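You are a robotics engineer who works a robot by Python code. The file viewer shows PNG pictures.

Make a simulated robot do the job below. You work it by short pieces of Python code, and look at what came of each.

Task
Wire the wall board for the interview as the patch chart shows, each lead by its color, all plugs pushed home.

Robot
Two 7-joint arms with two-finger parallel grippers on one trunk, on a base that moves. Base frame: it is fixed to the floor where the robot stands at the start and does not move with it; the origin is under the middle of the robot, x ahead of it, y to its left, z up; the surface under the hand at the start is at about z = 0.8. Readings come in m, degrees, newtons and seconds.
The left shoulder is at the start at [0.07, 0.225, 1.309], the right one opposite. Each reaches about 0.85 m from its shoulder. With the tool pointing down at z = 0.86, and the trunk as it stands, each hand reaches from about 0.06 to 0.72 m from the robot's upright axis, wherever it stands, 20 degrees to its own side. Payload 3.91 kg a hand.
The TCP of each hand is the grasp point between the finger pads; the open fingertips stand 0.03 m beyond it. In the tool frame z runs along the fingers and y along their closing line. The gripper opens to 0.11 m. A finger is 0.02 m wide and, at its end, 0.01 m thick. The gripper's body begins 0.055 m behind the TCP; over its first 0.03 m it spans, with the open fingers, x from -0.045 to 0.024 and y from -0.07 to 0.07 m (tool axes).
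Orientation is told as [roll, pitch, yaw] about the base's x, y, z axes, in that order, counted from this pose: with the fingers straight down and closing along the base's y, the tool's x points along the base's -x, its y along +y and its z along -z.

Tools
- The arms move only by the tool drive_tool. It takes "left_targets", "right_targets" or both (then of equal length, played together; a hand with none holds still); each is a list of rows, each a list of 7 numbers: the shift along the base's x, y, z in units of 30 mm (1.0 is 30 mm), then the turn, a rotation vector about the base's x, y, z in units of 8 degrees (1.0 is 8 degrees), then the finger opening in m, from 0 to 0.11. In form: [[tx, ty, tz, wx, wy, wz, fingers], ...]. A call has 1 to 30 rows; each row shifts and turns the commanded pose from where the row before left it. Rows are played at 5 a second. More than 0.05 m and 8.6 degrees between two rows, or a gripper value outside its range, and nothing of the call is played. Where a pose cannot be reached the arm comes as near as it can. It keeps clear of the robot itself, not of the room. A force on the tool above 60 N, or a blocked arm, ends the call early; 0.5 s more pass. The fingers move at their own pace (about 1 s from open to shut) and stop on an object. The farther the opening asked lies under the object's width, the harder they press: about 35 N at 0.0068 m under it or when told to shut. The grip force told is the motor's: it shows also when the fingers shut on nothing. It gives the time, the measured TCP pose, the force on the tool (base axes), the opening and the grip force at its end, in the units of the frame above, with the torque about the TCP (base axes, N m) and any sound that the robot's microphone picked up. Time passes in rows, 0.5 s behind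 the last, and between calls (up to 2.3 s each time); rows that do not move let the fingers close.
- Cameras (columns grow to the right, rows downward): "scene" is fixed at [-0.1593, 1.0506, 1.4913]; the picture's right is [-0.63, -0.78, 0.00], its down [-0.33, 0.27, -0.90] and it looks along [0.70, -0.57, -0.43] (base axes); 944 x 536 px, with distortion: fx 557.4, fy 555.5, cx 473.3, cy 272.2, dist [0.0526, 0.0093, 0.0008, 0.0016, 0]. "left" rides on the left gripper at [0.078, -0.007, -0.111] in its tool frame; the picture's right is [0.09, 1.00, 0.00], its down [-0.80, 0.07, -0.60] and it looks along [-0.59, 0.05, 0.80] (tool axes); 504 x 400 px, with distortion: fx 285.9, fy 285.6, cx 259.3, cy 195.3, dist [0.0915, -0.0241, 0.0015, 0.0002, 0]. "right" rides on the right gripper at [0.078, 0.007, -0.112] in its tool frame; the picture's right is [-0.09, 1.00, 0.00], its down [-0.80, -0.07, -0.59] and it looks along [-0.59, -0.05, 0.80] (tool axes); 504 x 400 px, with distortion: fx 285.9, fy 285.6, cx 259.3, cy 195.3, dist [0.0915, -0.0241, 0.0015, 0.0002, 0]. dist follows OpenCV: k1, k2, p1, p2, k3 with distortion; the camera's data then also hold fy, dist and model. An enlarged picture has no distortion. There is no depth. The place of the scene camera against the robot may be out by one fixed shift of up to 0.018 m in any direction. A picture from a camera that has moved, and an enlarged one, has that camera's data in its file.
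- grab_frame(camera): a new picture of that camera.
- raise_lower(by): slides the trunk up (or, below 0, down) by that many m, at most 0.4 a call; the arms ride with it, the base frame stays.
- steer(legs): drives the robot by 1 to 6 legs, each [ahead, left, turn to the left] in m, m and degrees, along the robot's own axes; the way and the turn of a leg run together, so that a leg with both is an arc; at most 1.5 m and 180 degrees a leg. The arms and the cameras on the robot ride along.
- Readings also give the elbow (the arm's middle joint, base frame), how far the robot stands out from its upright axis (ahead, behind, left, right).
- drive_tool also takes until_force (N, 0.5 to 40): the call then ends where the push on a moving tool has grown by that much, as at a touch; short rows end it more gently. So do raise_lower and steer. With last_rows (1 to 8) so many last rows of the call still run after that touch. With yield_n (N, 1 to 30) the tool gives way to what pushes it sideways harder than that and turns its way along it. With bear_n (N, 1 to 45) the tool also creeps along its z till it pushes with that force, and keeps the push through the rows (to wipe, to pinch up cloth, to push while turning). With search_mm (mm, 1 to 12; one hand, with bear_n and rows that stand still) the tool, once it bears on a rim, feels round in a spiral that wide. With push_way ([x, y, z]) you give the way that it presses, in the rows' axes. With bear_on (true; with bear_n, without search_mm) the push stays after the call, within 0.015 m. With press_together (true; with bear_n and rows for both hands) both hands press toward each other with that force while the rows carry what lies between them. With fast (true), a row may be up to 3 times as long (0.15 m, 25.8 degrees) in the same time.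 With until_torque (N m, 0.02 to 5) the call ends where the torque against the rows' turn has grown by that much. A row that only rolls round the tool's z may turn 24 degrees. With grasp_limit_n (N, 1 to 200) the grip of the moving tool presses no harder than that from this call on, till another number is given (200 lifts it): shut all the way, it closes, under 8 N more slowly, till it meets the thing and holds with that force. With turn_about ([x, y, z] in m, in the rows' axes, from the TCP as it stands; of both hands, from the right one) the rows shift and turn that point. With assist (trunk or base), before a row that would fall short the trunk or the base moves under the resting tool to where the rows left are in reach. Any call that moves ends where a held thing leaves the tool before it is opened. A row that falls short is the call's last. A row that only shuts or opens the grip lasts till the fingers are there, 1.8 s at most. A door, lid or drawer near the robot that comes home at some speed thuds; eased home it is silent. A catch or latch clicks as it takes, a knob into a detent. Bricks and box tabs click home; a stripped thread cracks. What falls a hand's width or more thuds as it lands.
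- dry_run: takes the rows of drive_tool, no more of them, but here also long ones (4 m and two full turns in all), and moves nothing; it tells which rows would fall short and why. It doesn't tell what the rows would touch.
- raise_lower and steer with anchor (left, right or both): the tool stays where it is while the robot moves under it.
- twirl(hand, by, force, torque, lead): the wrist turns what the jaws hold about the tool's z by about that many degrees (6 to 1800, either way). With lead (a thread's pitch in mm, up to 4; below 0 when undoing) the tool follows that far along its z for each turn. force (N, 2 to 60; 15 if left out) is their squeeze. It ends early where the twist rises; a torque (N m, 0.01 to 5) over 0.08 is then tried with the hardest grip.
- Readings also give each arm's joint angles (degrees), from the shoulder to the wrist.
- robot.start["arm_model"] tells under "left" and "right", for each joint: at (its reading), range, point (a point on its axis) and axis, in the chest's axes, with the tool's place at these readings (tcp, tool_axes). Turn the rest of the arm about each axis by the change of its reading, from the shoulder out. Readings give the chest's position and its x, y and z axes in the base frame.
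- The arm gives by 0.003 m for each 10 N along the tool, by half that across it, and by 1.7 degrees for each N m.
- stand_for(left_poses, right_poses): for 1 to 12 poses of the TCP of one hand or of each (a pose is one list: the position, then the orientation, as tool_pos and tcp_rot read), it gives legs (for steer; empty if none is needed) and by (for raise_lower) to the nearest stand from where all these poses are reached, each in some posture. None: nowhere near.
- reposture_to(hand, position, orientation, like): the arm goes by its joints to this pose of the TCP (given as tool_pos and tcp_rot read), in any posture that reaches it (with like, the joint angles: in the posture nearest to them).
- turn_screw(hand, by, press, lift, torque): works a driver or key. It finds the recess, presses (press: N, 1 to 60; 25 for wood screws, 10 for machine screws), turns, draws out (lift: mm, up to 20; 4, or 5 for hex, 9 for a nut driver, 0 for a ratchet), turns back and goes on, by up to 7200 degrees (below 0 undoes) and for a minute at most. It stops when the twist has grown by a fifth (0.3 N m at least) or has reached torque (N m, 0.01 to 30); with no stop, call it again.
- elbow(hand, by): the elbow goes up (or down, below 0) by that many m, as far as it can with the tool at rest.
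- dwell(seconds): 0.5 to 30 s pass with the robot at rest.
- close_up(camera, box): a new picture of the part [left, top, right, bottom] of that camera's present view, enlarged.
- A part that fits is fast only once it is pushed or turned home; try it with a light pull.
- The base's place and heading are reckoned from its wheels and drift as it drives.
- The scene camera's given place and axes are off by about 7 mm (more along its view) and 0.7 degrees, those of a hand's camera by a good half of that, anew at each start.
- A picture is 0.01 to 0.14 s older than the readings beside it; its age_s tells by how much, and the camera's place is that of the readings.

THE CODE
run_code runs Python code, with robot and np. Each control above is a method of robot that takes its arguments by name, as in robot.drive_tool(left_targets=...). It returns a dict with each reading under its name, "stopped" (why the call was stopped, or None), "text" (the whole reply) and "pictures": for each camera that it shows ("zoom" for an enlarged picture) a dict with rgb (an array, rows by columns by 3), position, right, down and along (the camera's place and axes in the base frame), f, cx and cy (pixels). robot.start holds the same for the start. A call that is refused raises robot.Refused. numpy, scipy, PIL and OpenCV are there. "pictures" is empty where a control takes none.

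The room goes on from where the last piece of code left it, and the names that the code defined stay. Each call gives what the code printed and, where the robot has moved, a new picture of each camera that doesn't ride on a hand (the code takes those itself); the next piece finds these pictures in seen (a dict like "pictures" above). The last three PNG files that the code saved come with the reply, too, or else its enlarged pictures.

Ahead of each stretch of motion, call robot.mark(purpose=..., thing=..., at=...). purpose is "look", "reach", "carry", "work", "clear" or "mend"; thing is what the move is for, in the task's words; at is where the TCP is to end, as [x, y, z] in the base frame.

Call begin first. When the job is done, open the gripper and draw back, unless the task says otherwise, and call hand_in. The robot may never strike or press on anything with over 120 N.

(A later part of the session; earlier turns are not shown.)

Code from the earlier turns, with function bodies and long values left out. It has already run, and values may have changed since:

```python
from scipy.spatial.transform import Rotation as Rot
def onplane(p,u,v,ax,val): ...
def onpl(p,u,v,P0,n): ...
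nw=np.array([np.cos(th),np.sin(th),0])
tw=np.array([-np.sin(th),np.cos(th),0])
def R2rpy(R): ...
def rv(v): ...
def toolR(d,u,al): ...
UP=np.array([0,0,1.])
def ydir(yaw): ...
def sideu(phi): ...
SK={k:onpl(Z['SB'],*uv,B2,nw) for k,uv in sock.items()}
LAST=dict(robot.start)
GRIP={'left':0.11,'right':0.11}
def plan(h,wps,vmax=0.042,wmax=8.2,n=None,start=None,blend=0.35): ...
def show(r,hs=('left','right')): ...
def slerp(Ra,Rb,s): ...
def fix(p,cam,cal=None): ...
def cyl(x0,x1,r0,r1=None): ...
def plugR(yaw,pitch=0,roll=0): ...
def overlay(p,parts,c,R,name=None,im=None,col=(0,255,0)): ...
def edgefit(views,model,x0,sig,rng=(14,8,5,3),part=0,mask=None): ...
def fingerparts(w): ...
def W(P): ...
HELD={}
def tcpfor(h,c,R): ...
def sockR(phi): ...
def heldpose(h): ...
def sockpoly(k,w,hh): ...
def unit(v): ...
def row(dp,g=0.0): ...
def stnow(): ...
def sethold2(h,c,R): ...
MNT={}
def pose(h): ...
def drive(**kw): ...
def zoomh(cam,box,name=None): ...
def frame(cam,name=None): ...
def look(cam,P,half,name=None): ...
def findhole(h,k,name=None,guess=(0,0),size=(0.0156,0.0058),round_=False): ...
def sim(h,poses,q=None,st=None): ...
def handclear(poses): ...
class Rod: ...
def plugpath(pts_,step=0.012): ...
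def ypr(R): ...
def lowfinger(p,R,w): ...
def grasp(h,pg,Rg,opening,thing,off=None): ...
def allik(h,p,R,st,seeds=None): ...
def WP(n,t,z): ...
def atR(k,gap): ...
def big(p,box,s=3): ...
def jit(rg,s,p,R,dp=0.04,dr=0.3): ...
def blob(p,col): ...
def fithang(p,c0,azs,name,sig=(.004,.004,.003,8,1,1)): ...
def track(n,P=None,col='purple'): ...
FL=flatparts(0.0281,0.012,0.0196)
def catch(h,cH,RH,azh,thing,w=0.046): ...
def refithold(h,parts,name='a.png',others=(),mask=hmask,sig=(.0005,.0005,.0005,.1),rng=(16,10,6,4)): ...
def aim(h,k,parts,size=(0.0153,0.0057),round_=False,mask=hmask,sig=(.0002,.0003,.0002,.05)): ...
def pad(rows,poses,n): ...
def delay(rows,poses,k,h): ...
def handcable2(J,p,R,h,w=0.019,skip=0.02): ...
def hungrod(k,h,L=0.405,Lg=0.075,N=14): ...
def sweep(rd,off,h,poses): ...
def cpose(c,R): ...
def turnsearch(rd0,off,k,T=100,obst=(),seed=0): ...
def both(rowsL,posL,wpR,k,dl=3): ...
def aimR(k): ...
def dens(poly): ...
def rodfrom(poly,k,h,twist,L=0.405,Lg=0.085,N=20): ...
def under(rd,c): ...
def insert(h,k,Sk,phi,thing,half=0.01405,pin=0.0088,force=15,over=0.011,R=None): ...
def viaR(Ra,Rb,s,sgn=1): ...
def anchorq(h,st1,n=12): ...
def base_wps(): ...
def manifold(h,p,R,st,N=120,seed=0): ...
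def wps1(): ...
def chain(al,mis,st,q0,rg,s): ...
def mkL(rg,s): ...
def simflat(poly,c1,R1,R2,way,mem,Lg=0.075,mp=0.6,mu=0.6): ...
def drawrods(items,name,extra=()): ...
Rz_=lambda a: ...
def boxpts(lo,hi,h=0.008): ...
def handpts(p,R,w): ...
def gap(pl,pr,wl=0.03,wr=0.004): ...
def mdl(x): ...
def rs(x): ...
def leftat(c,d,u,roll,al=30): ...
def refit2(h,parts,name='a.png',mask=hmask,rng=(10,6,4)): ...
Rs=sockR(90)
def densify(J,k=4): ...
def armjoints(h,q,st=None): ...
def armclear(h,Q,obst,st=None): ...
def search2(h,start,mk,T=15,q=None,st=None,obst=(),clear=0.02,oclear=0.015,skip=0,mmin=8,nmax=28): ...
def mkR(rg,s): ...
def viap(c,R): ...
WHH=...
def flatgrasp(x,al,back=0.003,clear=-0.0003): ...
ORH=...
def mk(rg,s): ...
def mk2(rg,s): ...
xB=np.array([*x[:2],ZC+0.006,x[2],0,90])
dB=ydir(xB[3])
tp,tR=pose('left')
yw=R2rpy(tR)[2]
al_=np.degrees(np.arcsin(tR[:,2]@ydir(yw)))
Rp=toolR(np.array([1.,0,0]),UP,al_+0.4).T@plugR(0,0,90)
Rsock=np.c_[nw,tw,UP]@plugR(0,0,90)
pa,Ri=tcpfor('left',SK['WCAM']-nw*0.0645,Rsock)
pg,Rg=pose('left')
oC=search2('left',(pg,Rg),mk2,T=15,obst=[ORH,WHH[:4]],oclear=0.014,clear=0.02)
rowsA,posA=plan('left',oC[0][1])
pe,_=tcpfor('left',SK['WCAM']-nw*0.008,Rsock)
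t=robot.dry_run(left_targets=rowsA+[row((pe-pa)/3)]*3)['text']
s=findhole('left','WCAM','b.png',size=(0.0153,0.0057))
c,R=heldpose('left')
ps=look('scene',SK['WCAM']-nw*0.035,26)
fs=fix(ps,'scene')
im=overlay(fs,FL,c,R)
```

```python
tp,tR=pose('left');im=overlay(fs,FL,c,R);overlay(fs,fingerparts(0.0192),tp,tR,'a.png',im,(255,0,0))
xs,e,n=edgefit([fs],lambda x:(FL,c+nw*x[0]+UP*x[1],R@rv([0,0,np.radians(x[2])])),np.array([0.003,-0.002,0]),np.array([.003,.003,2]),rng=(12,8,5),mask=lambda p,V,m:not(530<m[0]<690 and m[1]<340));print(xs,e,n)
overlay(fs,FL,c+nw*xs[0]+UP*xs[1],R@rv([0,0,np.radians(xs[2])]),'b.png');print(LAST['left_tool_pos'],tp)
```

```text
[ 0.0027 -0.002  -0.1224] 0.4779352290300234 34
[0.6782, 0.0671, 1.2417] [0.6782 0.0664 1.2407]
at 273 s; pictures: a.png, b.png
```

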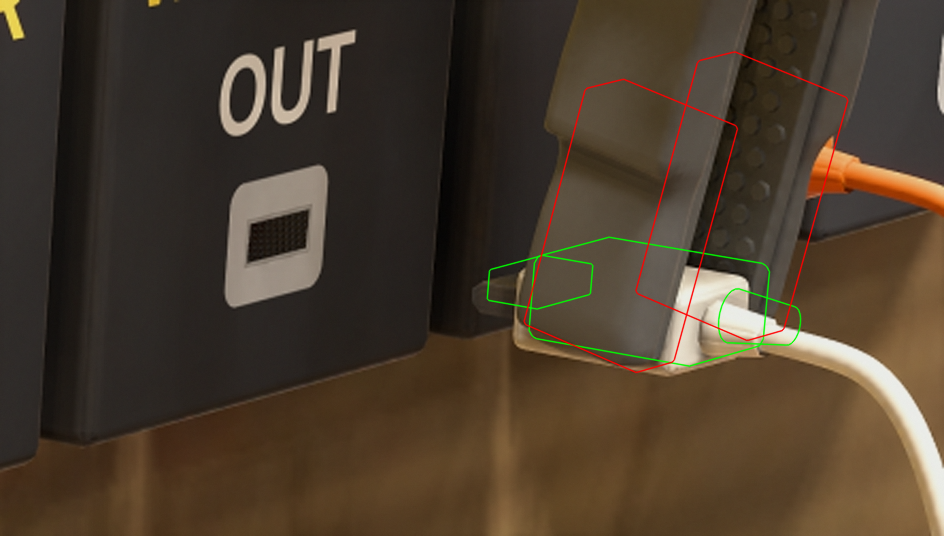

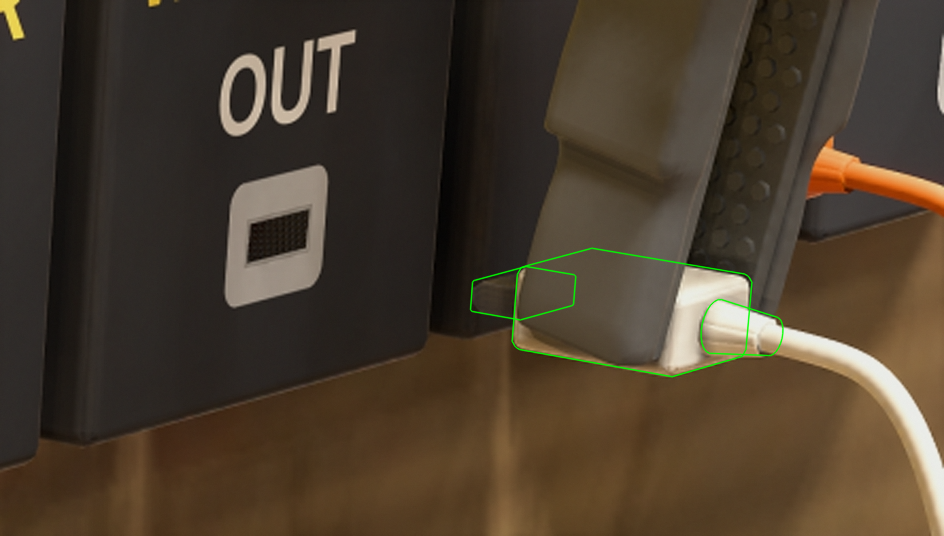

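```python
ct=HELD['left'][0];rr=unit(ct-MNT['left'][0]);HELD['left']=(ct+rr*0.0029,HELD['left'][1]);print(W(heldpose('left')[0]-c))
r=insert('left','WCAM',s['mid'],0,'white lead plug into WIDE CAM',R=Rsock)
frame('left','a.png');look('scene',SK['WCAM']-nw*0.03,35,'b.png');look('scene',WP(0.65,-0.05,1.1),75,'c.png')
```

```text
[ 0.0019  0.0001 -0.0022]
stopped: stopped in row 18 (left hand): the force on the tool changed by as much as was asked; the commanded pose now lies on the row's line, as far along as the tool got t 276.9
left [0.7279, 0.0721, 1.2431] [0.0, -11.0, 9.3] F [-8.2, 0.1, 1.1] M [0.0, 0.13, 0.07] w 0.0188 35.5 q [138.7, 21.8, -127.5, 87.7, -72.5, 34.4, 161.3] el [0.4474, 0.2561, 1.5148]
  >> left joints allow a turn about the tool's z of: [340.0, -10.0] | heard: snap | stopped in row 18 (left hand): the force on the tool changed by as much as was asked; the commanded pose now lies on the row's line, as far along as the tool got
rel [-0.0132 -0.0014  0.0001] home at -0.01405 F [-8.0803  1.3996  1.1   ]
at 277 s; pictures: scene, a.png, b.png, c.png
```

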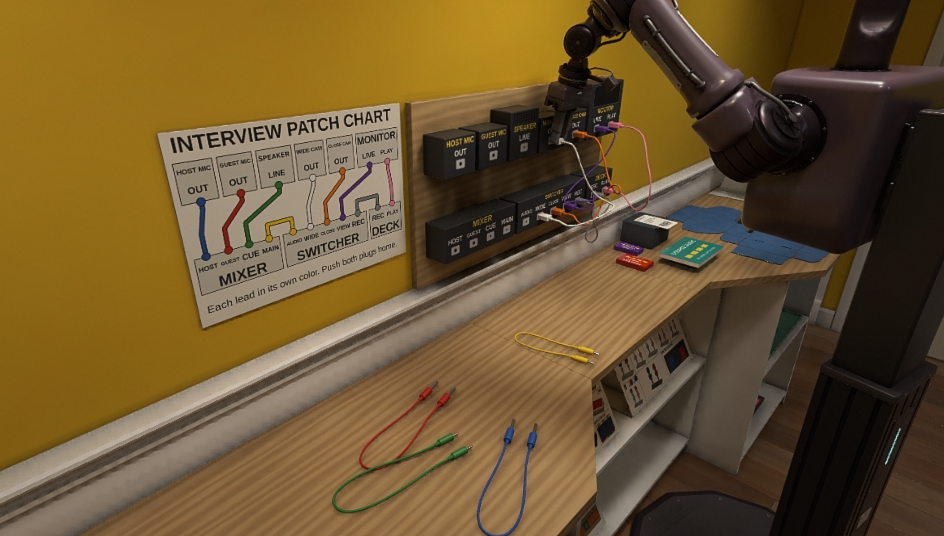

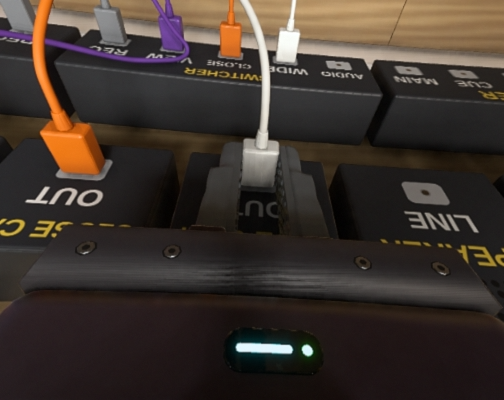

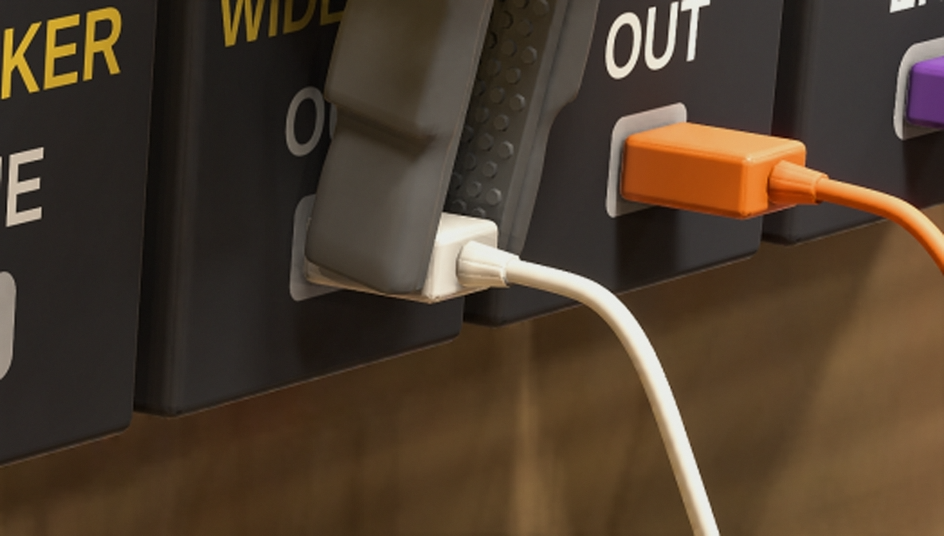

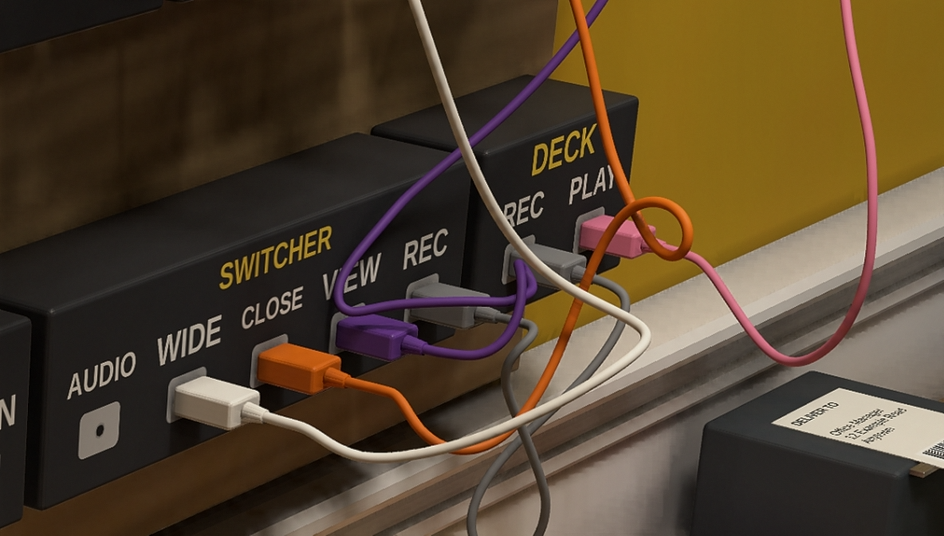

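```python
SY=zoomh('scene',[505,315,615,377],'a.png');SG=zoomh('scene',[320,370,560,506],'b.png');SYp=zoomh('scene',[562,338,608,364+2],'c.png')
```

```text
at 277 s; pictures: a.png, b.png, c.png
```

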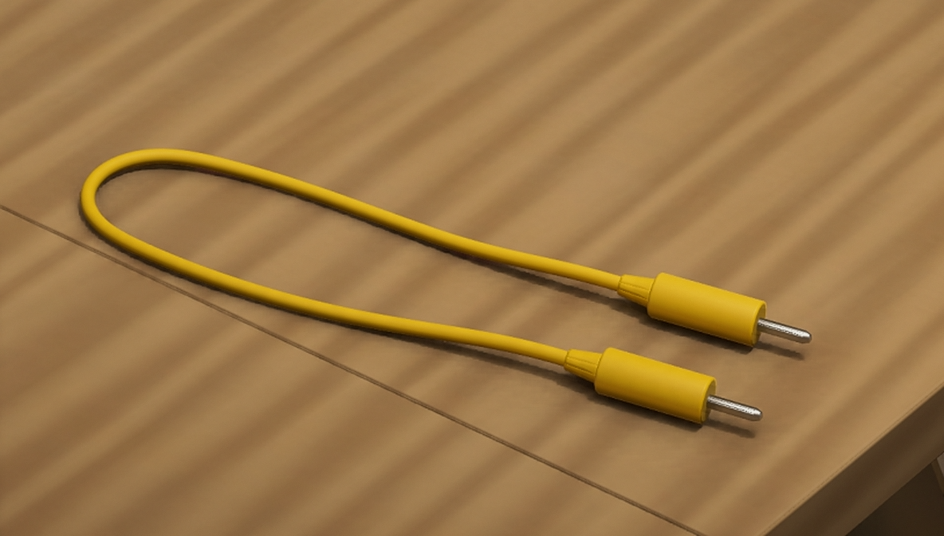

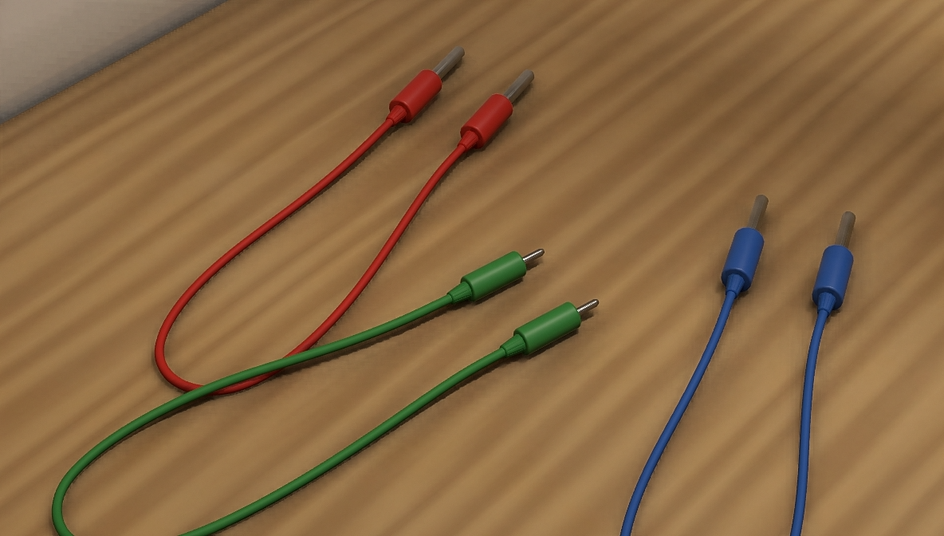

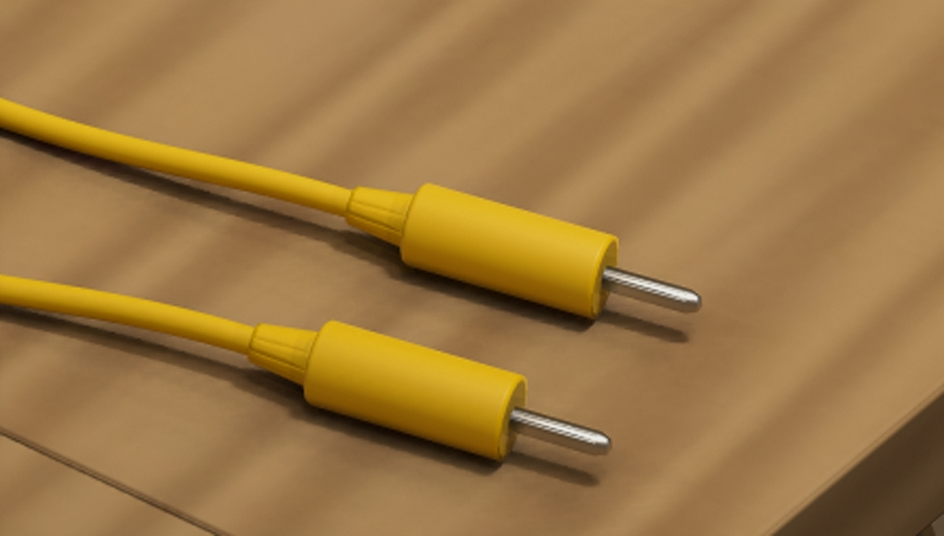

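```python
ZC=0.7996
def roundplug(Lb,rb,Lp,rp): return [cyl(-Lb/2,Lb/2,rb),cyl(Lb/2,Lb/2+Lp,rp),cyl(-Lb/2-0.009,-Lb/2,0.0026,0.0037)]
fs=fix(SYp,'scene');XY={}
for nm,ur,uf,ut in(('A',(320,364),(514,418),(611,445)),('B',(416,225),(607,276),(701,301))):
    a,b,c=[onplane(fs,*u,2,ZC+0.0063) for u in(ur,uf,ut)];yw=np.degrees(np.arctan2(*(b-a)[1::-1]));print(nm,np.linalg.norm(b-a),np.linalg.norm(c-b),yw)
    m_=lambda x:(roundplug(x[3],x[4],0.0145,0.0017),np.r_[x[:2],ZC+x[4]],plugR(x[2]))
    x,e,n=edgefit([fs],m_,np.array([*((a+b)/2)[:2],yw,0.028,0.0063]),np.array([.003,.003,5,.003,.002]),rng=(14,8,5));print(W(m_(x)[1]),x,e,n);XY[nm]=np.array([*m_(x)[1],x[2],0,0])
    im=overlay(fs,*m_(x),'a.png',None if nm=='A' else im)
fy=fix(SY,'scene')
uvs=[(567,358),(490,338),(400,326),(300,309),(200,279),(130,244),(92,210),(92,178),(130,159),(180,157),(260,176),(360,208),(460,244),(550,266),(618,284)];zs=[.006,.005,.003]+[.002]*9+[.003,.005,.006]
YEP=np.array([onplane(fy,*uv,2,ZC+z) for uv,z in zip(uvs,zs)]);print(W(YEP).round(3).tolist(),np.linalg.norm(np.diff(YEP,axis=0),axis=1).sum())
fg=fix(SG,'scene')
for nm,ur,uf,ut,z in(('redB',(400,110),(432,80),(462,50),.008),('redA',(471,135),(503,104),(532,73),.008),('greenB',(469,289),(521,263),(543,252),.0063),('greenA',(521,343),(574,314),(598,302),.0063),('blueB',(737,279),(750,238),(763,196),.008),('blueA',(828,298),(839,255),(850,213),.008)):
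    a,b,c=[onplane(fg,*u,2,ZC+z) for u in(ur,uf,ut)];print(nm,W((a+b)/2).round(4),((a+b)/2).round(4),np.linalg.norm(b-a).round(4),np.linalg.norm(c-b).round(4),np.degrees(np.arctan2(*(c-a)[1::-1])).round(1))
```

```text
A 0.027409782129640223 0.013515153205853241 -156.18875502537128
[0.5106 0.1436 0.8056] [   0.4814    0.2228 -157.6574    0.0259    0.006 ] 0.11292282825447647 44
B 0.0275271047183196 0.013360121412374106 -155.85729425010405
[0.5188 0.1045 0.8056] [   0.4957    0.1854 -157.4886    0.0275    0.006 ] 0.1647793304991308 44
[[0.533, 0.148, 0.806], [0.553, 0.153, 0.805], [0.575, 0.161, 0.803], [0.599, 0.171, 0.802], [0.626, 0.177, 0.802], [0.65, 0.176, 0.802], [0.668, 0.17, 0.802], [0.678, 0.157, 0.802], [0.676, 0.142, 0.802], [0.667, 0.132, 0.802], [0.645, 0.125, 0.802], [0.616, 0.12, 0.802], [0.585, 0.118, 0.803], [0.56, 0.114, 0.805], [0.542, 0.11, 0.806]] 0.3135941309174988
redB [0.668  0.4542 0.8076] [0.5875 0.5544 0.8076] 0.0279 0.0285 -68.2
redA [0.6287 0.4439 0.8076] [0.5504 0.538  0.8076] 0.0281 0.0286 -68.5
greenB [0.5504 0.5181 0.8059] [0.4612 0.5989 0.8059] 0.028 0.0121 -91.8
greenA [0.5111 0.5259 0.8059] [0.4212 0.6004 0.8059] 0.0286 0.0128 -91.4
blueB [0.4754 0.4358 0.8076] [0.4002 0.5057 0.8076] 0.0278 0.0299 -54.2
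blueA [0.4388 0.4178 0.8076] [0.3669 0.4821 0.8076] 0.0285 0.0293 -54.3
at 277 s; pictures: a.png
```

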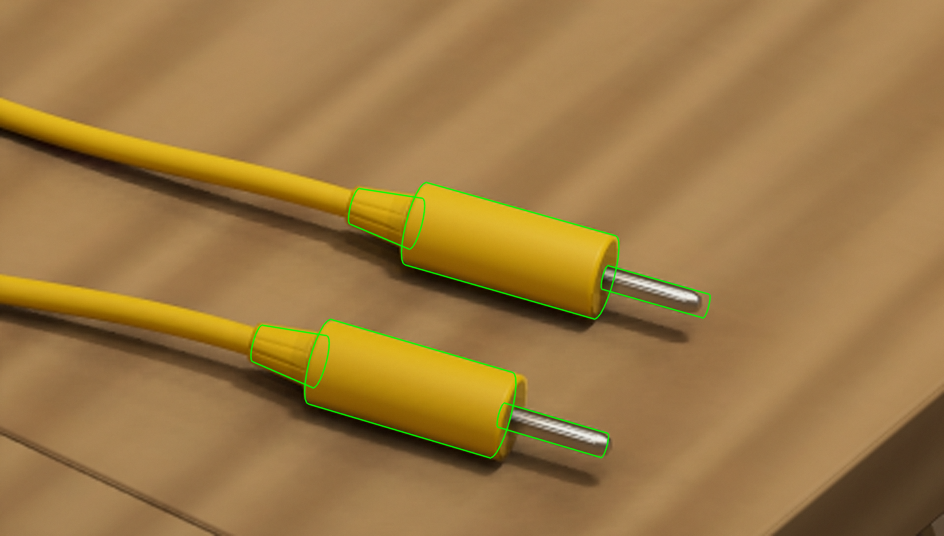

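```python
RS=roundplug(0.0278,0.006,0.0137,0.0017);RB=roundplug(0.028,0.0075,0.0292,0.0031)
def simround(poly,c1,R1,R2,way,mem,Lg=0.075,mp=0.5,mu=0.6,big=False):
    L=np.linalg.norm(np.diff(poly,axis=0),axis=1).sum()*1.005;rd=Rod(L,Lg,mp,0.7,mu,flat=False)
    rb=0.0075 if big else 0.006;rd.C=np.array([[0.012,0,0],[0.037,0,0],[0.067 if big else 0.051,0,0]]);rd.Cr=np.array([rb,rb,.002]);rd.rad=np.r_[np.full(rd.N,0.002),rd.Cr]
    rd.base(c1,R1);rd.init(poly,R2);Rp=np.concatenate([rd.R0[None],rd.Rs[:-1]]);rd.k0=mem*Rot.from_matrix(np.einsum('nji,njk->nik',Rp,rd.Rs)).as_rotvec()
    rd.solve(None,20);rd.follow(plugpath([(c1,R1)]+way),12);return rd
items=[];TC=0.1
for which,k in(('B','AUDIO'),('A','AUDIO'),('B','MAIN'),('A','MAIN')):
  poly=(YEP if which=='A' else YEP[::-1])+UP*0.0016;c1=XY[which][:3]+UP*0.0016;R1=plugR(XY[which][3]);R2=plugR(-157.5)
  for mem in(0.3,0.9):
    way=[(c1+UP*0.06,slerp(R1,Rs,0.12)),(WP(0.55,0.12,0.97),slerp(R1,Rs,0.6)),(SK[k]-nw*0.09+tw*0.02,Rs),(SK[k]-nw*0.014,Rs)]
    rd=simround(poly,c1,R1,R2,way,mem);c,R=rd.plug();t=f'{which} {k} mem{mem} {W(c).round(3)} {ypr(R)}';print(t);items.append((t,rd))
drawrods(items,'a.png')
```

```text
B AUDIO mem0.3 [0.508 0.154 0.809] [155.  16.  77.]
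B AUDIO mem0.9 [0.508 0.134 0.809] [162.  17.  96.]
A AUDIO mem0.3 [0.529 0.085 0.805] [-157.    0.  126.]
A AUDIO mem0.9 [0.521 0.089 0.807] [ 169.    9. -166.]
B MAIN mem0.3 [0.511 0.135 0.806] [-178.    2.   89.]
B MAIN mem0.9 [0.508 0.135 0.809] [-177.   16.   97.]
A MAIN mem0.3 [0.529 0.088 0.805] [-138.    0.  168.]
A MAIN mem0.9 [0.523 0.093 0.808] [-165.   11. -150.]
at 277 s; pictures: a.png
```

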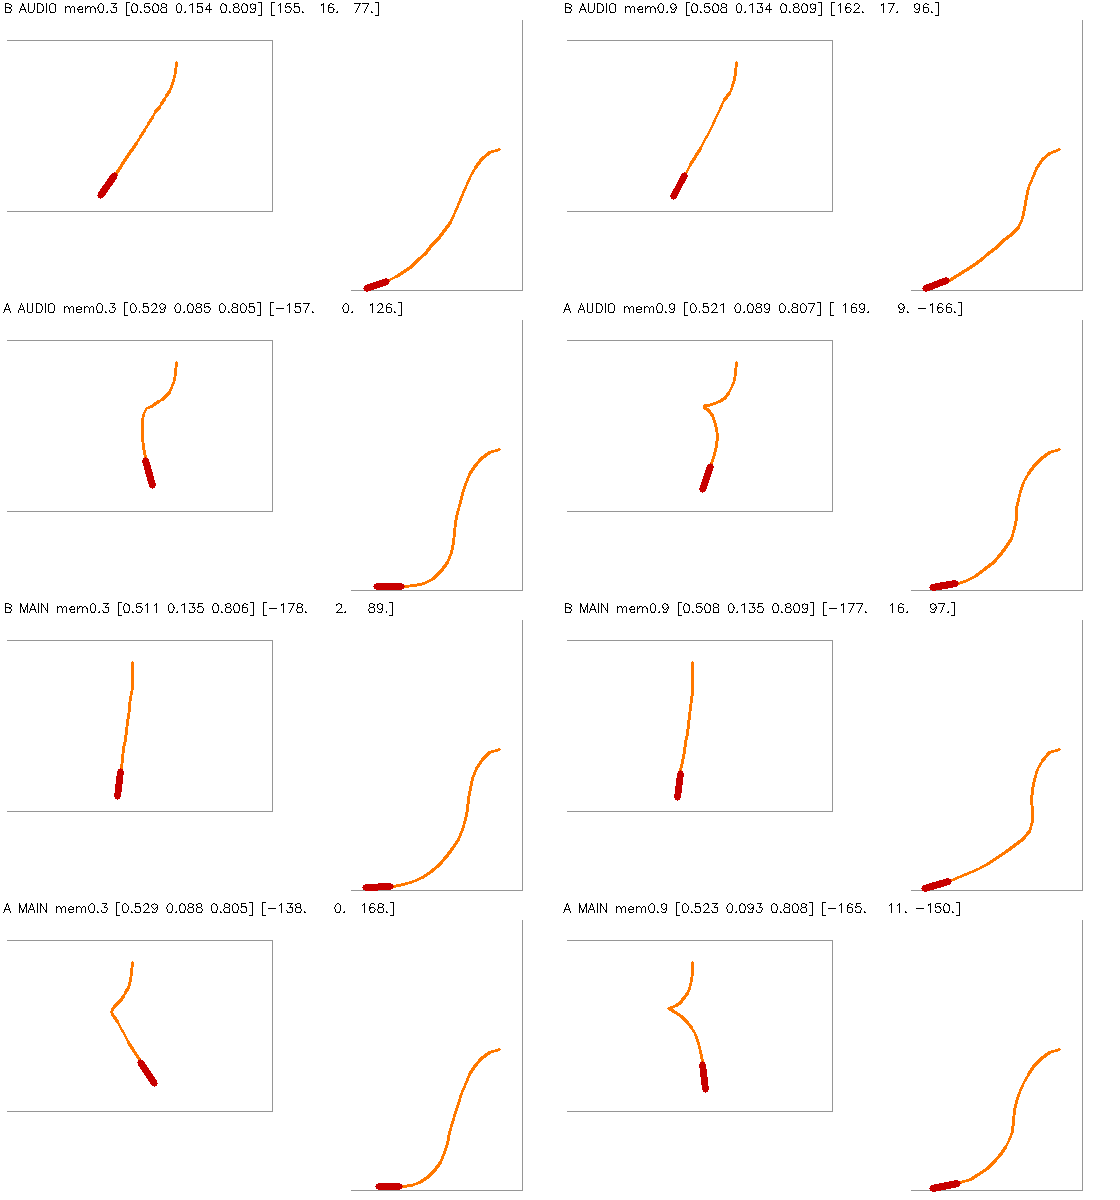

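```python
fs=fix(look('scene',WP(0.65,-0.05,1.1),75,'a.png'),'scene')
WHH=np.array([SK['WCAM']-nw*0.038,WP(0.685,-0.042,1.2)]+[onpl(fs,*uv,WP(0,t,0),tw) for uv,t in(((415,0),-0.04),((470,160),-0.038),((540,265),-0.035),((648,335),-0.03),((560,403),-0.022),((380,456),-0.016))]+[SK['WIDE']-nw*0.038]);print(W(WHH).round(3).tolist())
def roundgrasp(x,al=23,back=0.003,clear=-0.0008,roll=0):
    Rp=plugR(x[3],x[4]);d=Rp[:,0];u=rv(d*np.radians(roll))@Rp[:,2];R=toolR(d,u,al);p=x[:3]-d*back-0.022*R[:,2];lift=max(0,(ZC+clear-lowfinger(p,R,0.028))/-R[2,2]);return p-R[:,2]*lift,R
xY=XY['B'].copy();dY=ydir(xY[3]);pg,Rg=roundgrasp(xY);print(Rg.T@(xY[:3]-pg));pre=pg+UP*0.04+dY*0.008
tp,tR=pose('left');st0=(tp-nw*0.012+UP*0.025,tR)
def mk(rg,s):
    a=jit(rg,s,WP(0.655,0.03,1.27),viaR(tR,Rg,0.15,1)[0],0.015,0.12);b=jit(rg,s,WP(0.56,0.13,1.08),viaR(tR,Rg,0.55,1)[0],0.03,0.25)
    return [(a[0],a[1],0.03),(b[0],b[1],0.03),(pre,Rg,0.03)]
print(viaR(tR,Rg,1,1)[1])
oL=search2('left',st0,mk,T=20,obst=[WHH,ORH],oclear=0.025,nmax=26,skip=1)
```

```text
[[0.714, -0.042, 1.215], [0.685, -0.042, 1.2], [0.68, -0.04, 1.196], [0.65, -0.038, 1.144], [0.615, -0.035, 1.112], [0.567, -0.03, 1.098], [0.594, -0.022, 1.069], [0.663, -0.016, 1.032], [0.714, -0.016, 1.035]]
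[-0.0028  0.      0.0278]
166.24672603411813
133 tried; score n err margin room cable q
-24.7 23 0.0002 0.0 0.031 0.081 [ 102.   46. -147.  106.  -46.   19.  -12.]
-24.8 23 0.0003 0.0 0.02 0.069 [ 102.   46. -147.  106.  -46.   19.  -12.]
-24.9 23 0.0003 0.0 0.024 0.073 [ 102.   46. -147.  106.  -46.   19.  -12.]
at 277 s; pictures: a.png
```

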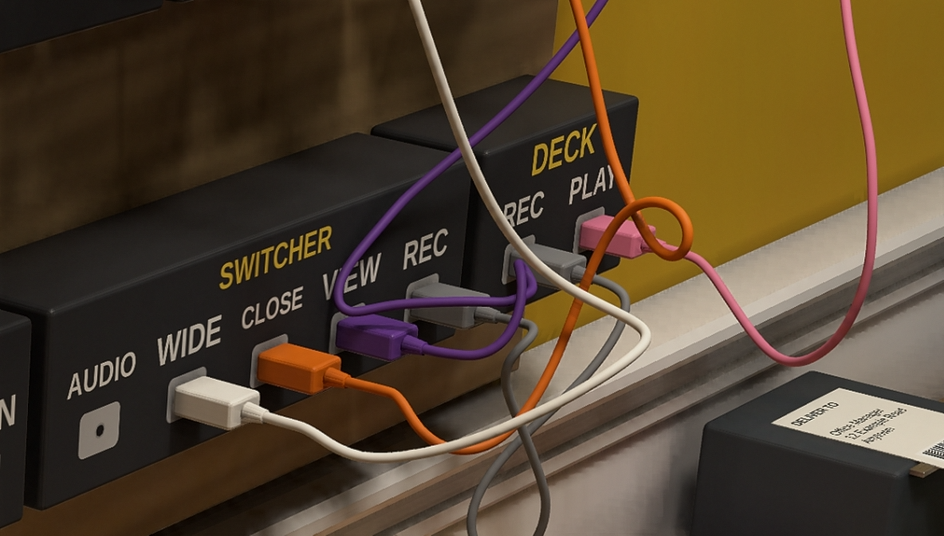

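```python
def rg_(n,t,yaw,al=23,z=0.806): return roundgrasp(np.array([*WP(n,t,z),yaw,0,0]),al)
def ins_(k,phi,g=0,al=23): R=toolR(nw,sideu(phi),al);return SK[k]-nw*(0.017+g)-0.027*R[:,2],R
TASK={'yel':rg_(0.519,0.1045,-157.5),'yel2':rg_(0.51,0.145,158,12),'grn':rg_(0.55,0.518,-92),'red':rg_(0.629,0.444,-68),'blu':rg_(0.475,0.436,-54),'2nd.17':rg_(0.52,0.17,-171),'2nd.28':rg_(0.52,0.28,-171)}
for k in('AUDIO','MAIN','CUE','GUEST','HOST','SPK','GUESTMIC','HOSTMIC'):TASK[k]=ins_(k,90,0.06)
sd=[np.radians(a) for a in([70,30,-105,85,-55,5,15],[0,45,-25,110,-15,15,125],[60,70,-115,105,40,20,155],[60,70,-100,80,0,0,40])]
x0,y0,h0,z0=stnow()
print(list(TASK))
for dt,dn,dh,dz in((0,0,0,0),(0.08,0,0,0),(0.15,0,0,0),(0.15,-0.05,0,0),(0.15,0,12,0),(0.15,0,25,0),(0.22,-0.05,0,0),(0.22,-0.05,15,0),(0.15,0,12,-0.08),(0.08,0,25,0)):
    b=np.array([x0,y0,0])+tw*dt+nw*dn;st=(b[0],b[1],h0+dh,z0+dz)
    print((dt,dn,dh,dz),[(lambda a:a[0][0] if a else -1)(allik('left',p,R,st,sd)) for p,R in TASK.values()])
```

```text
['yel', 'yel2', 'grn', 'red', 'blu', '2nd.17', '2nd.28', 'AUDIO', 'MAIN', 'CUE', 'GUEST', 'HOST', 'SPK', 'GUESTMIC', 'HOSTMIC']
(0, 0, 0, 0) [17, 13, 20, 33, 48, 12, 10, 40, 35, 32, 30, 37, 25, 22, 27]
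(0.08, 0, 0, 0) [18, 13, 29, 40, 45, 13, 11, 38, 40, 36, 33, 30, 21, 24, 21]
(0.15, 0, 0, 0) [19, 14, 34, 43, 35, 14, 12, 38, 38, 40, 37, 34, 20, 23, 24]
(0.15, -0.05, 0, 0) [18, 14, 28, 37, 41, 14, 12, 43, 40, 38, 36, 34, 29, 27, 25]
(0.15, 0, 12, 0) [17, 13, 24, 32, 38, 14, 12, 45, 42, 40, 40, 43, 29, 27, 26]
(0.15, 0, 25, 0) [13, 11, 20, 27, 40, 11, 11, 45, 46, 45, 46, 45, 34, 31, 29]
(0.22, -0.05, 0, 0) [18, 14, 31, 38, 33, 14, 13, 45, 43, 41, 39, 37, 31, 28, 27]
(0.22, -0.05, 15, 0) [10, 10, 23, 30, 40, 11, 11, 42, 48, 48, 45, 44, 37, 32, 31]
(0.15, 0, 12, -0.08) [17, 14, 14, 24, 27, 14, 10, 37, 35, 33, 32, 31, 21, 19, 21]
(0.08, 0, 25, 0) [13, 12, 18, 26, 38, 11, 10, 46, 45, 46, 44, 39, 32, 30, 31]
at 277 s; pictures: none, as the robot has not moved
```

```python
q1=sim('left',[(pg,Rg)],np.radians(oL[0][-1]))[0][-1];ct=Rg.T@(xY[:3]-pg);Ri=toolR(nw,tw,23);pa=SK['AUDIO']-nw*(0.042+0.0276)-Ri@ct
def mk2(rg,s):
    a=jit(rg,s,pg+UP*0.05,slerp(Rg,Ri,0.1),0.006,0.05);b=jit(rg,s,WP(0.56,0.15,0.98),slerp(Rg,Ri,0.55),0.025,0.3);c=jit(rg,s,pa-nw*0.03+tw*0.03,slerp(Rg,Ri,0.93),0.008,0.05)
    return [(*a,0),(*b,0),(*c,0),(pa,Ri,0)]
print(np.degrees(Rot.from_matrix(Ri@Rg.T).as_rotvec()))
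oC=search2('left',(pg,Rg),mk2,T=20,q=q1,obst=[WHH],oclear=0.025)
g0=GRIP['left'];GRIP['left']=0.03
rows,poses=plan('left',[(st0[0],tR,0.03)]+oL[0][1],start=(tp-nw*0.004,tR));GRIP['left']=g0
rowsA=[row(-nw*0.004,0.0),row([0,0,0],0.03)]+rows;print(len(rowsA),robot.dry_run(left_targets=rowsA)['text']);print([W(p).round(3).tolist() for p,R in poses[:6]],handclear(poses));Q,e,m=sim('left',poses);print(e,m.round())
```

```text
[-32.9877 116.4234 120.1823]
189 tried; score n err margin room cable q
-4.3 24 0.0001 0.9 0.022 0.09 [ 22.  79. -68. 103.  27.  39. 156.]
-6.0 24 0.0004 0.9 0.024 0.093 [ 39.  80. -87. 102.  32.  38. 159.]
-6.0 23 0.0001 0.8 0.043 0.092 [ 19.  79. -64. 103.  26.  39. 155.]
26 every row is in reach
[[0.719, -0.044, 1.261], [0.698, -0.022, 1.267], [0.678, 0.001, 1.264], [0.661, 0.02, 1.253], [0.645, 0.036, 1.233], [0.631, 0.048, 1.205]] {'counter': (0.108, 23), 'boxes': (0.001, 0), 'rail': (0.1, 23), 'wall': (0.055, 0)}
0.0002628486744709892 [10. 10. 10. 11. 12. 13. 10.  7.  4.  1.  0.  0.  0.  0.  0.  0.  0.  0.  0.  0.  0.  0.  0.  0.]
at 277 s; pictures: scene
```

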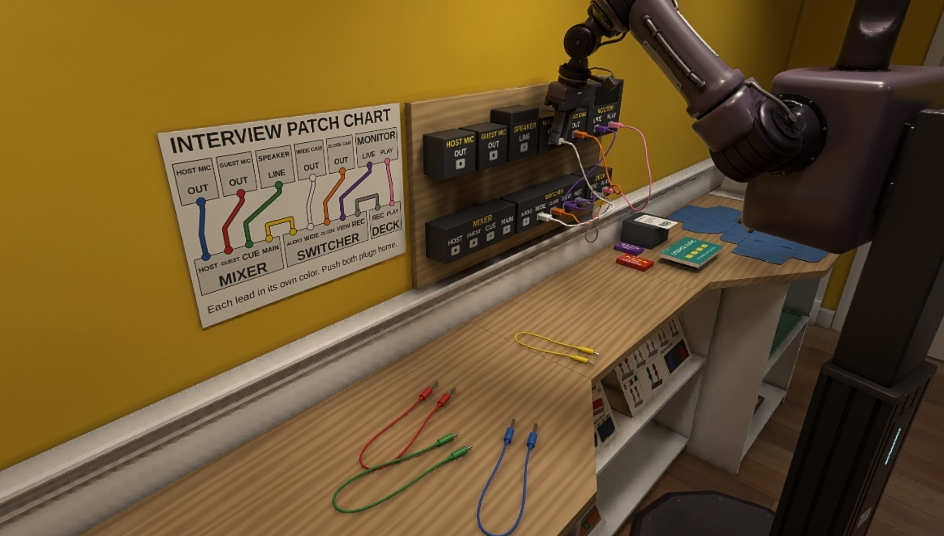

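```python
g0=GRIP['left'];GRIP['left']=0.03
rows,poses=plan('left',[(tp-nw*0.014+UP*0.028,tR,0.03)]+oL[0][1],start=(tp-nw*0.001,tR));GRIP['left']=g0
rowsA=[row(-nw*0.001,0.0),row([0,0,0],0.03)]+rows
t=robot.dry_run(left_targets=rowsA)['text'];print(len(rowsA),t)
if 'every row' in t:
    robot.mark(purpose='reach',thing='yellow lead plug',at=[float(a) for a in pg])
    r=drive(left_targets=rowsA);show(r,('left',))
    pl=look('left',xY[:3],55);ps=look('scene',xY[:3],22);look('scene',SK['CCAM']-nw*0.02,60,'c.png')
    fl,fs=fix(pl,'left'),fix(ps,'scene')
    m_=lambda x:(RS,np.r_[x[:2],ZC+0.006],plugR(x[2]))
    x,e,n=edgefit([fl],m_,xY[[0,1,3]],np.array([.003,.003,4]),rng=(20,14,8,5,3));print(x,xY,e,n);overlay(fl,*m_(x),'a.png');overlay(fs,*m_(x),'b.png')
```

```text
26 every row is in reach
stopped: None t 283.4
left [0.5032, 0.1881, 0.8696] [0.1, -23.8, -157.3] F [-0.6, -0.8, -0.5] M [0.04, -0.01, -0.02] w 0.0298 0.1 q [87.9, 55.7, -125.1, 104.3, -61.7, 12.9, -18.7] el [0.4428, 0.3996, 1.2855]
  >> left joints allow a turn about the tool's z of: [160.0, -190.0]
[   0.4943    0.1835 -157.8159] [   0.4957    0.1854    0.8056 -157.4886    0.        0.    ] 0.4998921151329626 59
at 283 s; pictures: scene, c.png, a.png, b.png
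```

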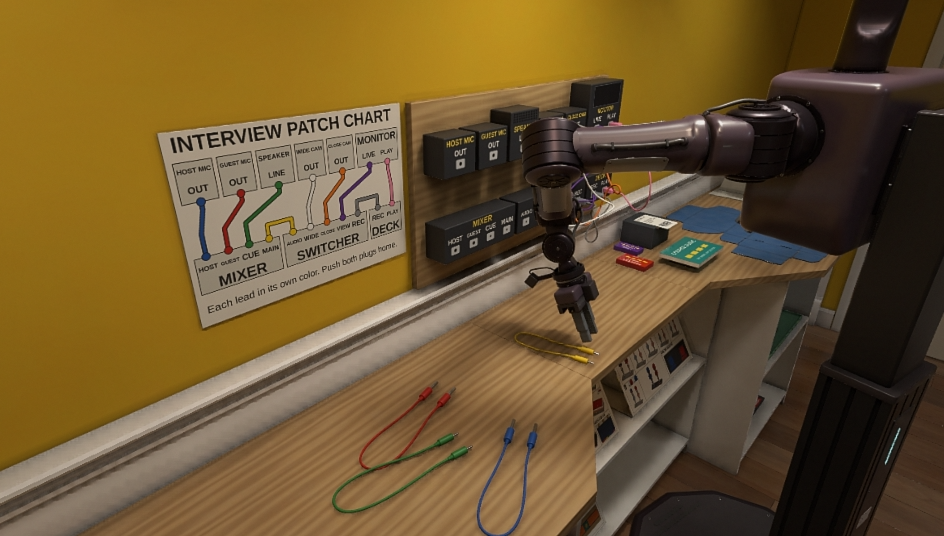

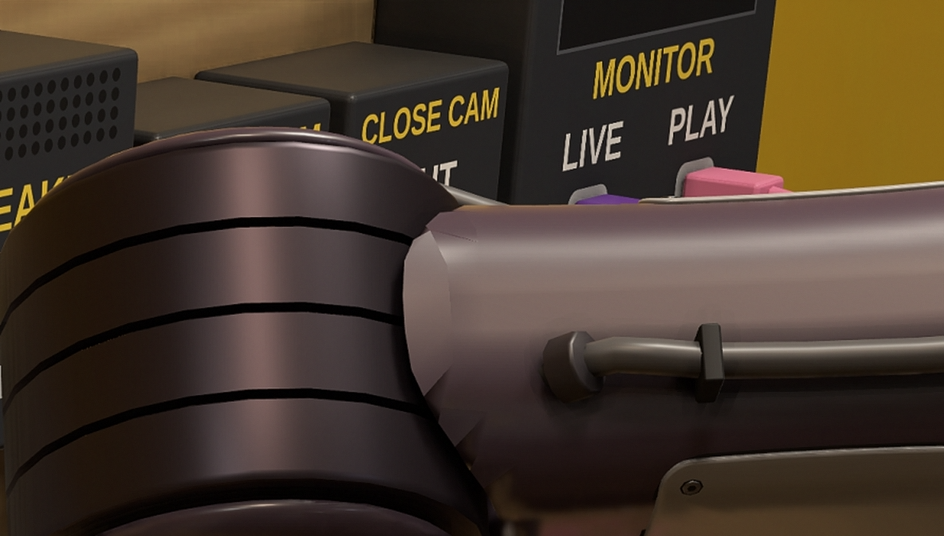

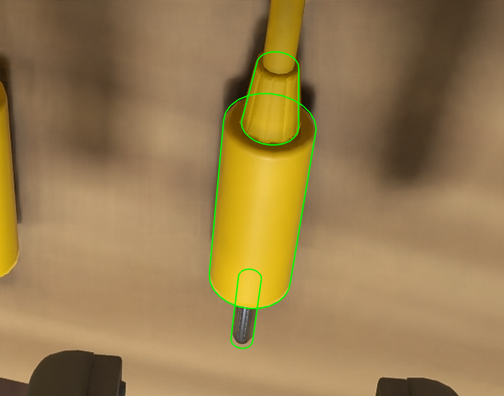

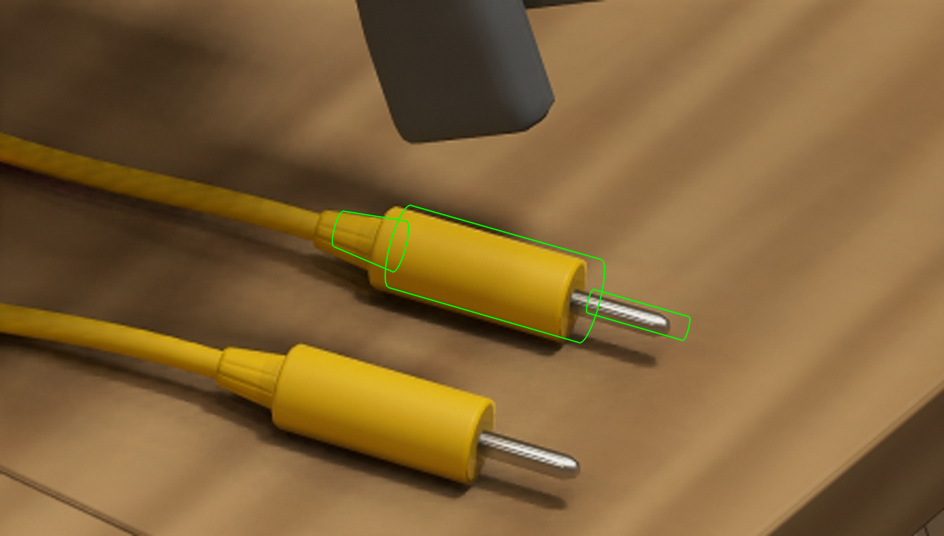

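```python
xY=np.array([x[0]+0.0004,x[1]+0.0003,ZC+0.006,x[2],0,0]);dY=ydir(xY[3])
pg,Rg=roundgrasp(xY,clear=-0.0013,back=0.0025);pg=pg+Rg[:,2]*0.0
def roundgrasp(x,al=23,back=0.003,clear=-0.0012,roll=0,depth=0.019):
    Rp=plugR(x[3],x[4]);d=Rp[:,0];u=rv(d*np.radians(roll))@Rp[:,2];R=toolR(d,u,al);p=x[:3]-d*back-depth*R[:,2];lift=max(0,(ZC+clear-lowfinger(p,R,0.028))/-R[2,2]);return p-R[:,2]*lift,R
r=grasp('left',pg,Rg,0.026,'yellow lead plug')
tp,tR=pose('left');print('low finger',lowfinger(tp,tR,0.012)-ZC)
pl=look('left',xY[:3],50);ps=look('scene',xY[:3],18);fl,fs=fix(pl,'left'),fix(ps,'scene')
yw=R2rpy(tR)[2];dY=ydir(yw);c0=xY[:3]-tR[:,1]*((xY[:3]-tp)@tR[:,1])
m_=lambda x:(RS,c0+dY*x[0]+tR[:,1]*x[1]+UP*x[2],plugR(yw))
rmask=lambda p,V,m:abs(V[0])>0.0135 and abs(V[1])<0.0048
x,e,n=edgefit([fl],m_,np.zeros(3),np.array([.003,.0003,.001]),rng=(14,8,5,3),mask=rmask);print(x,e,n);overlay(fl,*m_(x),'a.png');im=overlay(fs,*m_(x));overlay(fs,fingerparts(0.0115),tp,tR,'b.png',im,(255,0,0));
```

```text
stopped: None t 285.3
left [0.508, 0.187, 0.831] [-0.2, -23.1, -157.7] F [0.1, -0.8, 5.2] M [-0.08, -0.08, 0.01] w 0.0101 34.4 q [82.5, 51.7, -125.5, 98.0, -57.4, 11.6, -20.6] el [0.4552, 0.3858, 1.2679]
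  >> left joints allow a turn about the tool's z of: [160.0, -200.0]
target [0.5065 0.1886 0.8296] [   0.      -23.     -157.8159] est [0.5072 0.188  0.83  ]
low finger -0.0009482588372280443
[ 0.0005  0.0002 -0.0007] 0.4438553149301947 25
at 285 s; pictures: scene, a.png, b.png
```

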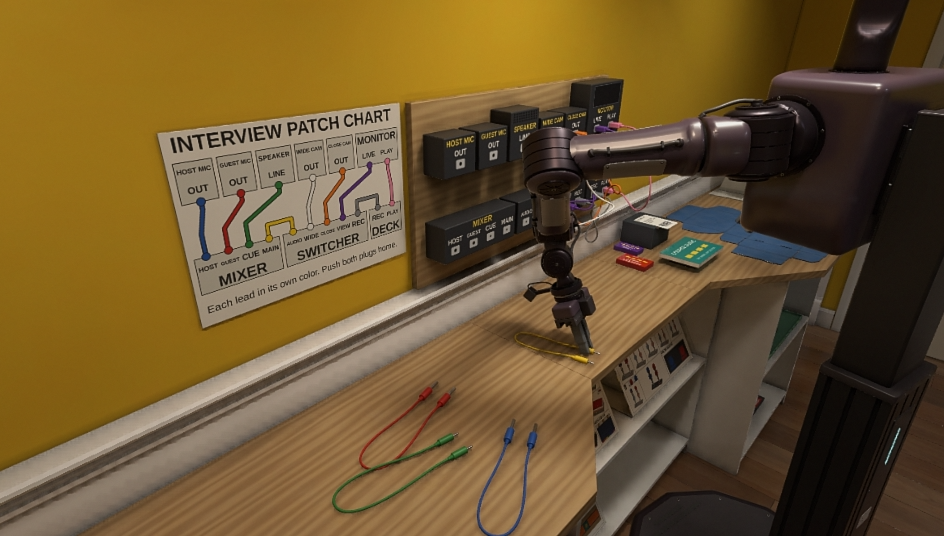

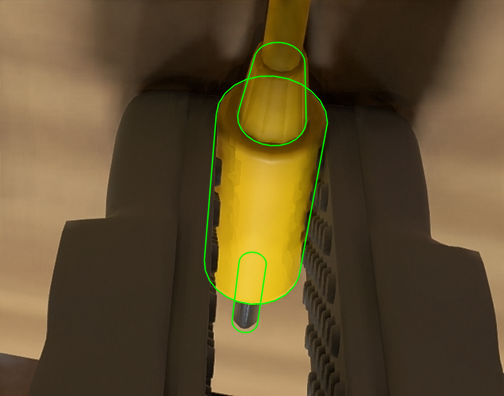

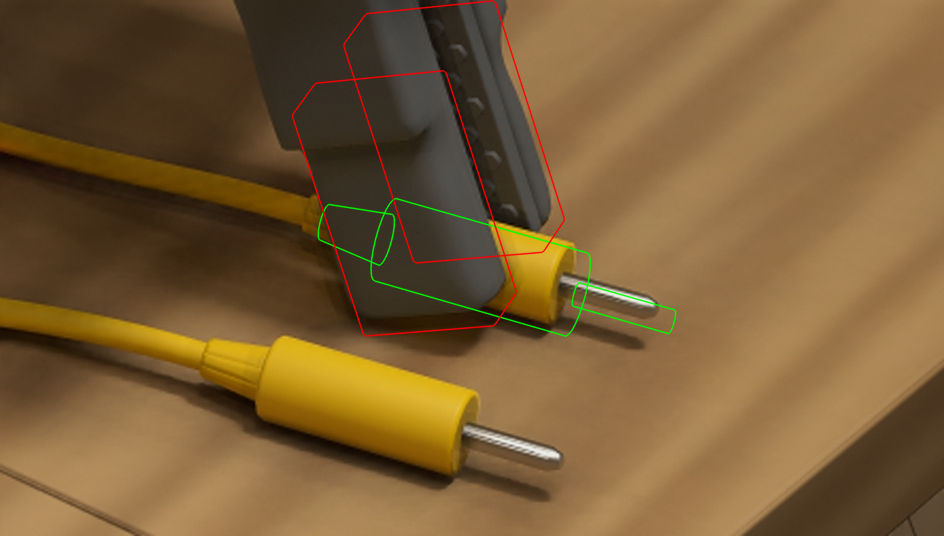

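```python
_,c,R=m_(x);rr=unit(c-fl['position']);c=c+rr*(0.8053-c[2])/rr[2];sethold2('left',c,R)
def atround(h,k,gap,phi=90,big=False): return tcpfor(h,SK[k]-nw*(gap+0.0139+(0.0292 if big else 0.0137)),sockR(phi))
pa,Ri=atround('left','AUDIO',0.036);pg,Rg=pose('left')
oC=search2('left',(pg,Rg),mk2,T=15,obst=[WHH],oclear=0.025,clear=0.03)
rowsA,posA=plan('left',oC[0][1]);pe,_=atround('left','AUDIO',-0.02)
t=robot.dry_run(left_targets=rowsA+[row((pe-pa)/2)]*2)['text'];print(len(rowsA),t)
if 'every row' in t:
    robot.mark(purpose='carry',thing='yellow lead plug',at=[float(a) for a in pa])
    r=drive(left_targets=rowsA);show(r,('left',))
    refit2('left',RS,mask=rmask);s=findhole('left','AUDIO','b.png',size=(0.0044,0.0044),round_=True);print(W(heldpose('left')[0]-s['mid']));frame('left','c.png')
```

```text
alpha 23.118117195174708 [-0.0023  0.      0.0279]
147 tried; score n err margin room cable q
-1.5 23 0.0003 15.7 0.037 0.092 [ 17.  79. -60. 103.  24.  39. 155.]
-1.7 23 0.0003 14.3 0.044 0.095 [ 30.  80. -76. 102.  29.  39. 158.]
-2.2 23 0.0004 17.6 0.042 0.094 [ 13.  79. -55. 103.  23.  39. 154.]
23 every row is in reach
stopped: None t 290.5
left [0.6562, 0.171, 1.0331] [-89.9, -0.3, 32.3] F [-0.5, 0.5, 0.2] M [0.0, 0.02, 0.03] w 0.0103 34.9 q [18.7, 79.5, -63.4, 103.0, 25.9, 38.8, 155.0] el [0.2937, 0.4608, 1.2445]
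  >> left joints allow a turn about the tool's z of: [330.0, -20.0]
in hand [-0.001   0.0003  0.0018  0.0157] 0.37 25 [-0.0033  0.0003  0.0297]
kept [-0.0022  0.0002  0.0279]
hole t,z mm -2.2 0.1 score 0.63
[-0.0638  0.0019 -0.0013]
at 291 s; pictures: scene, a.png, b.png, c.png
```

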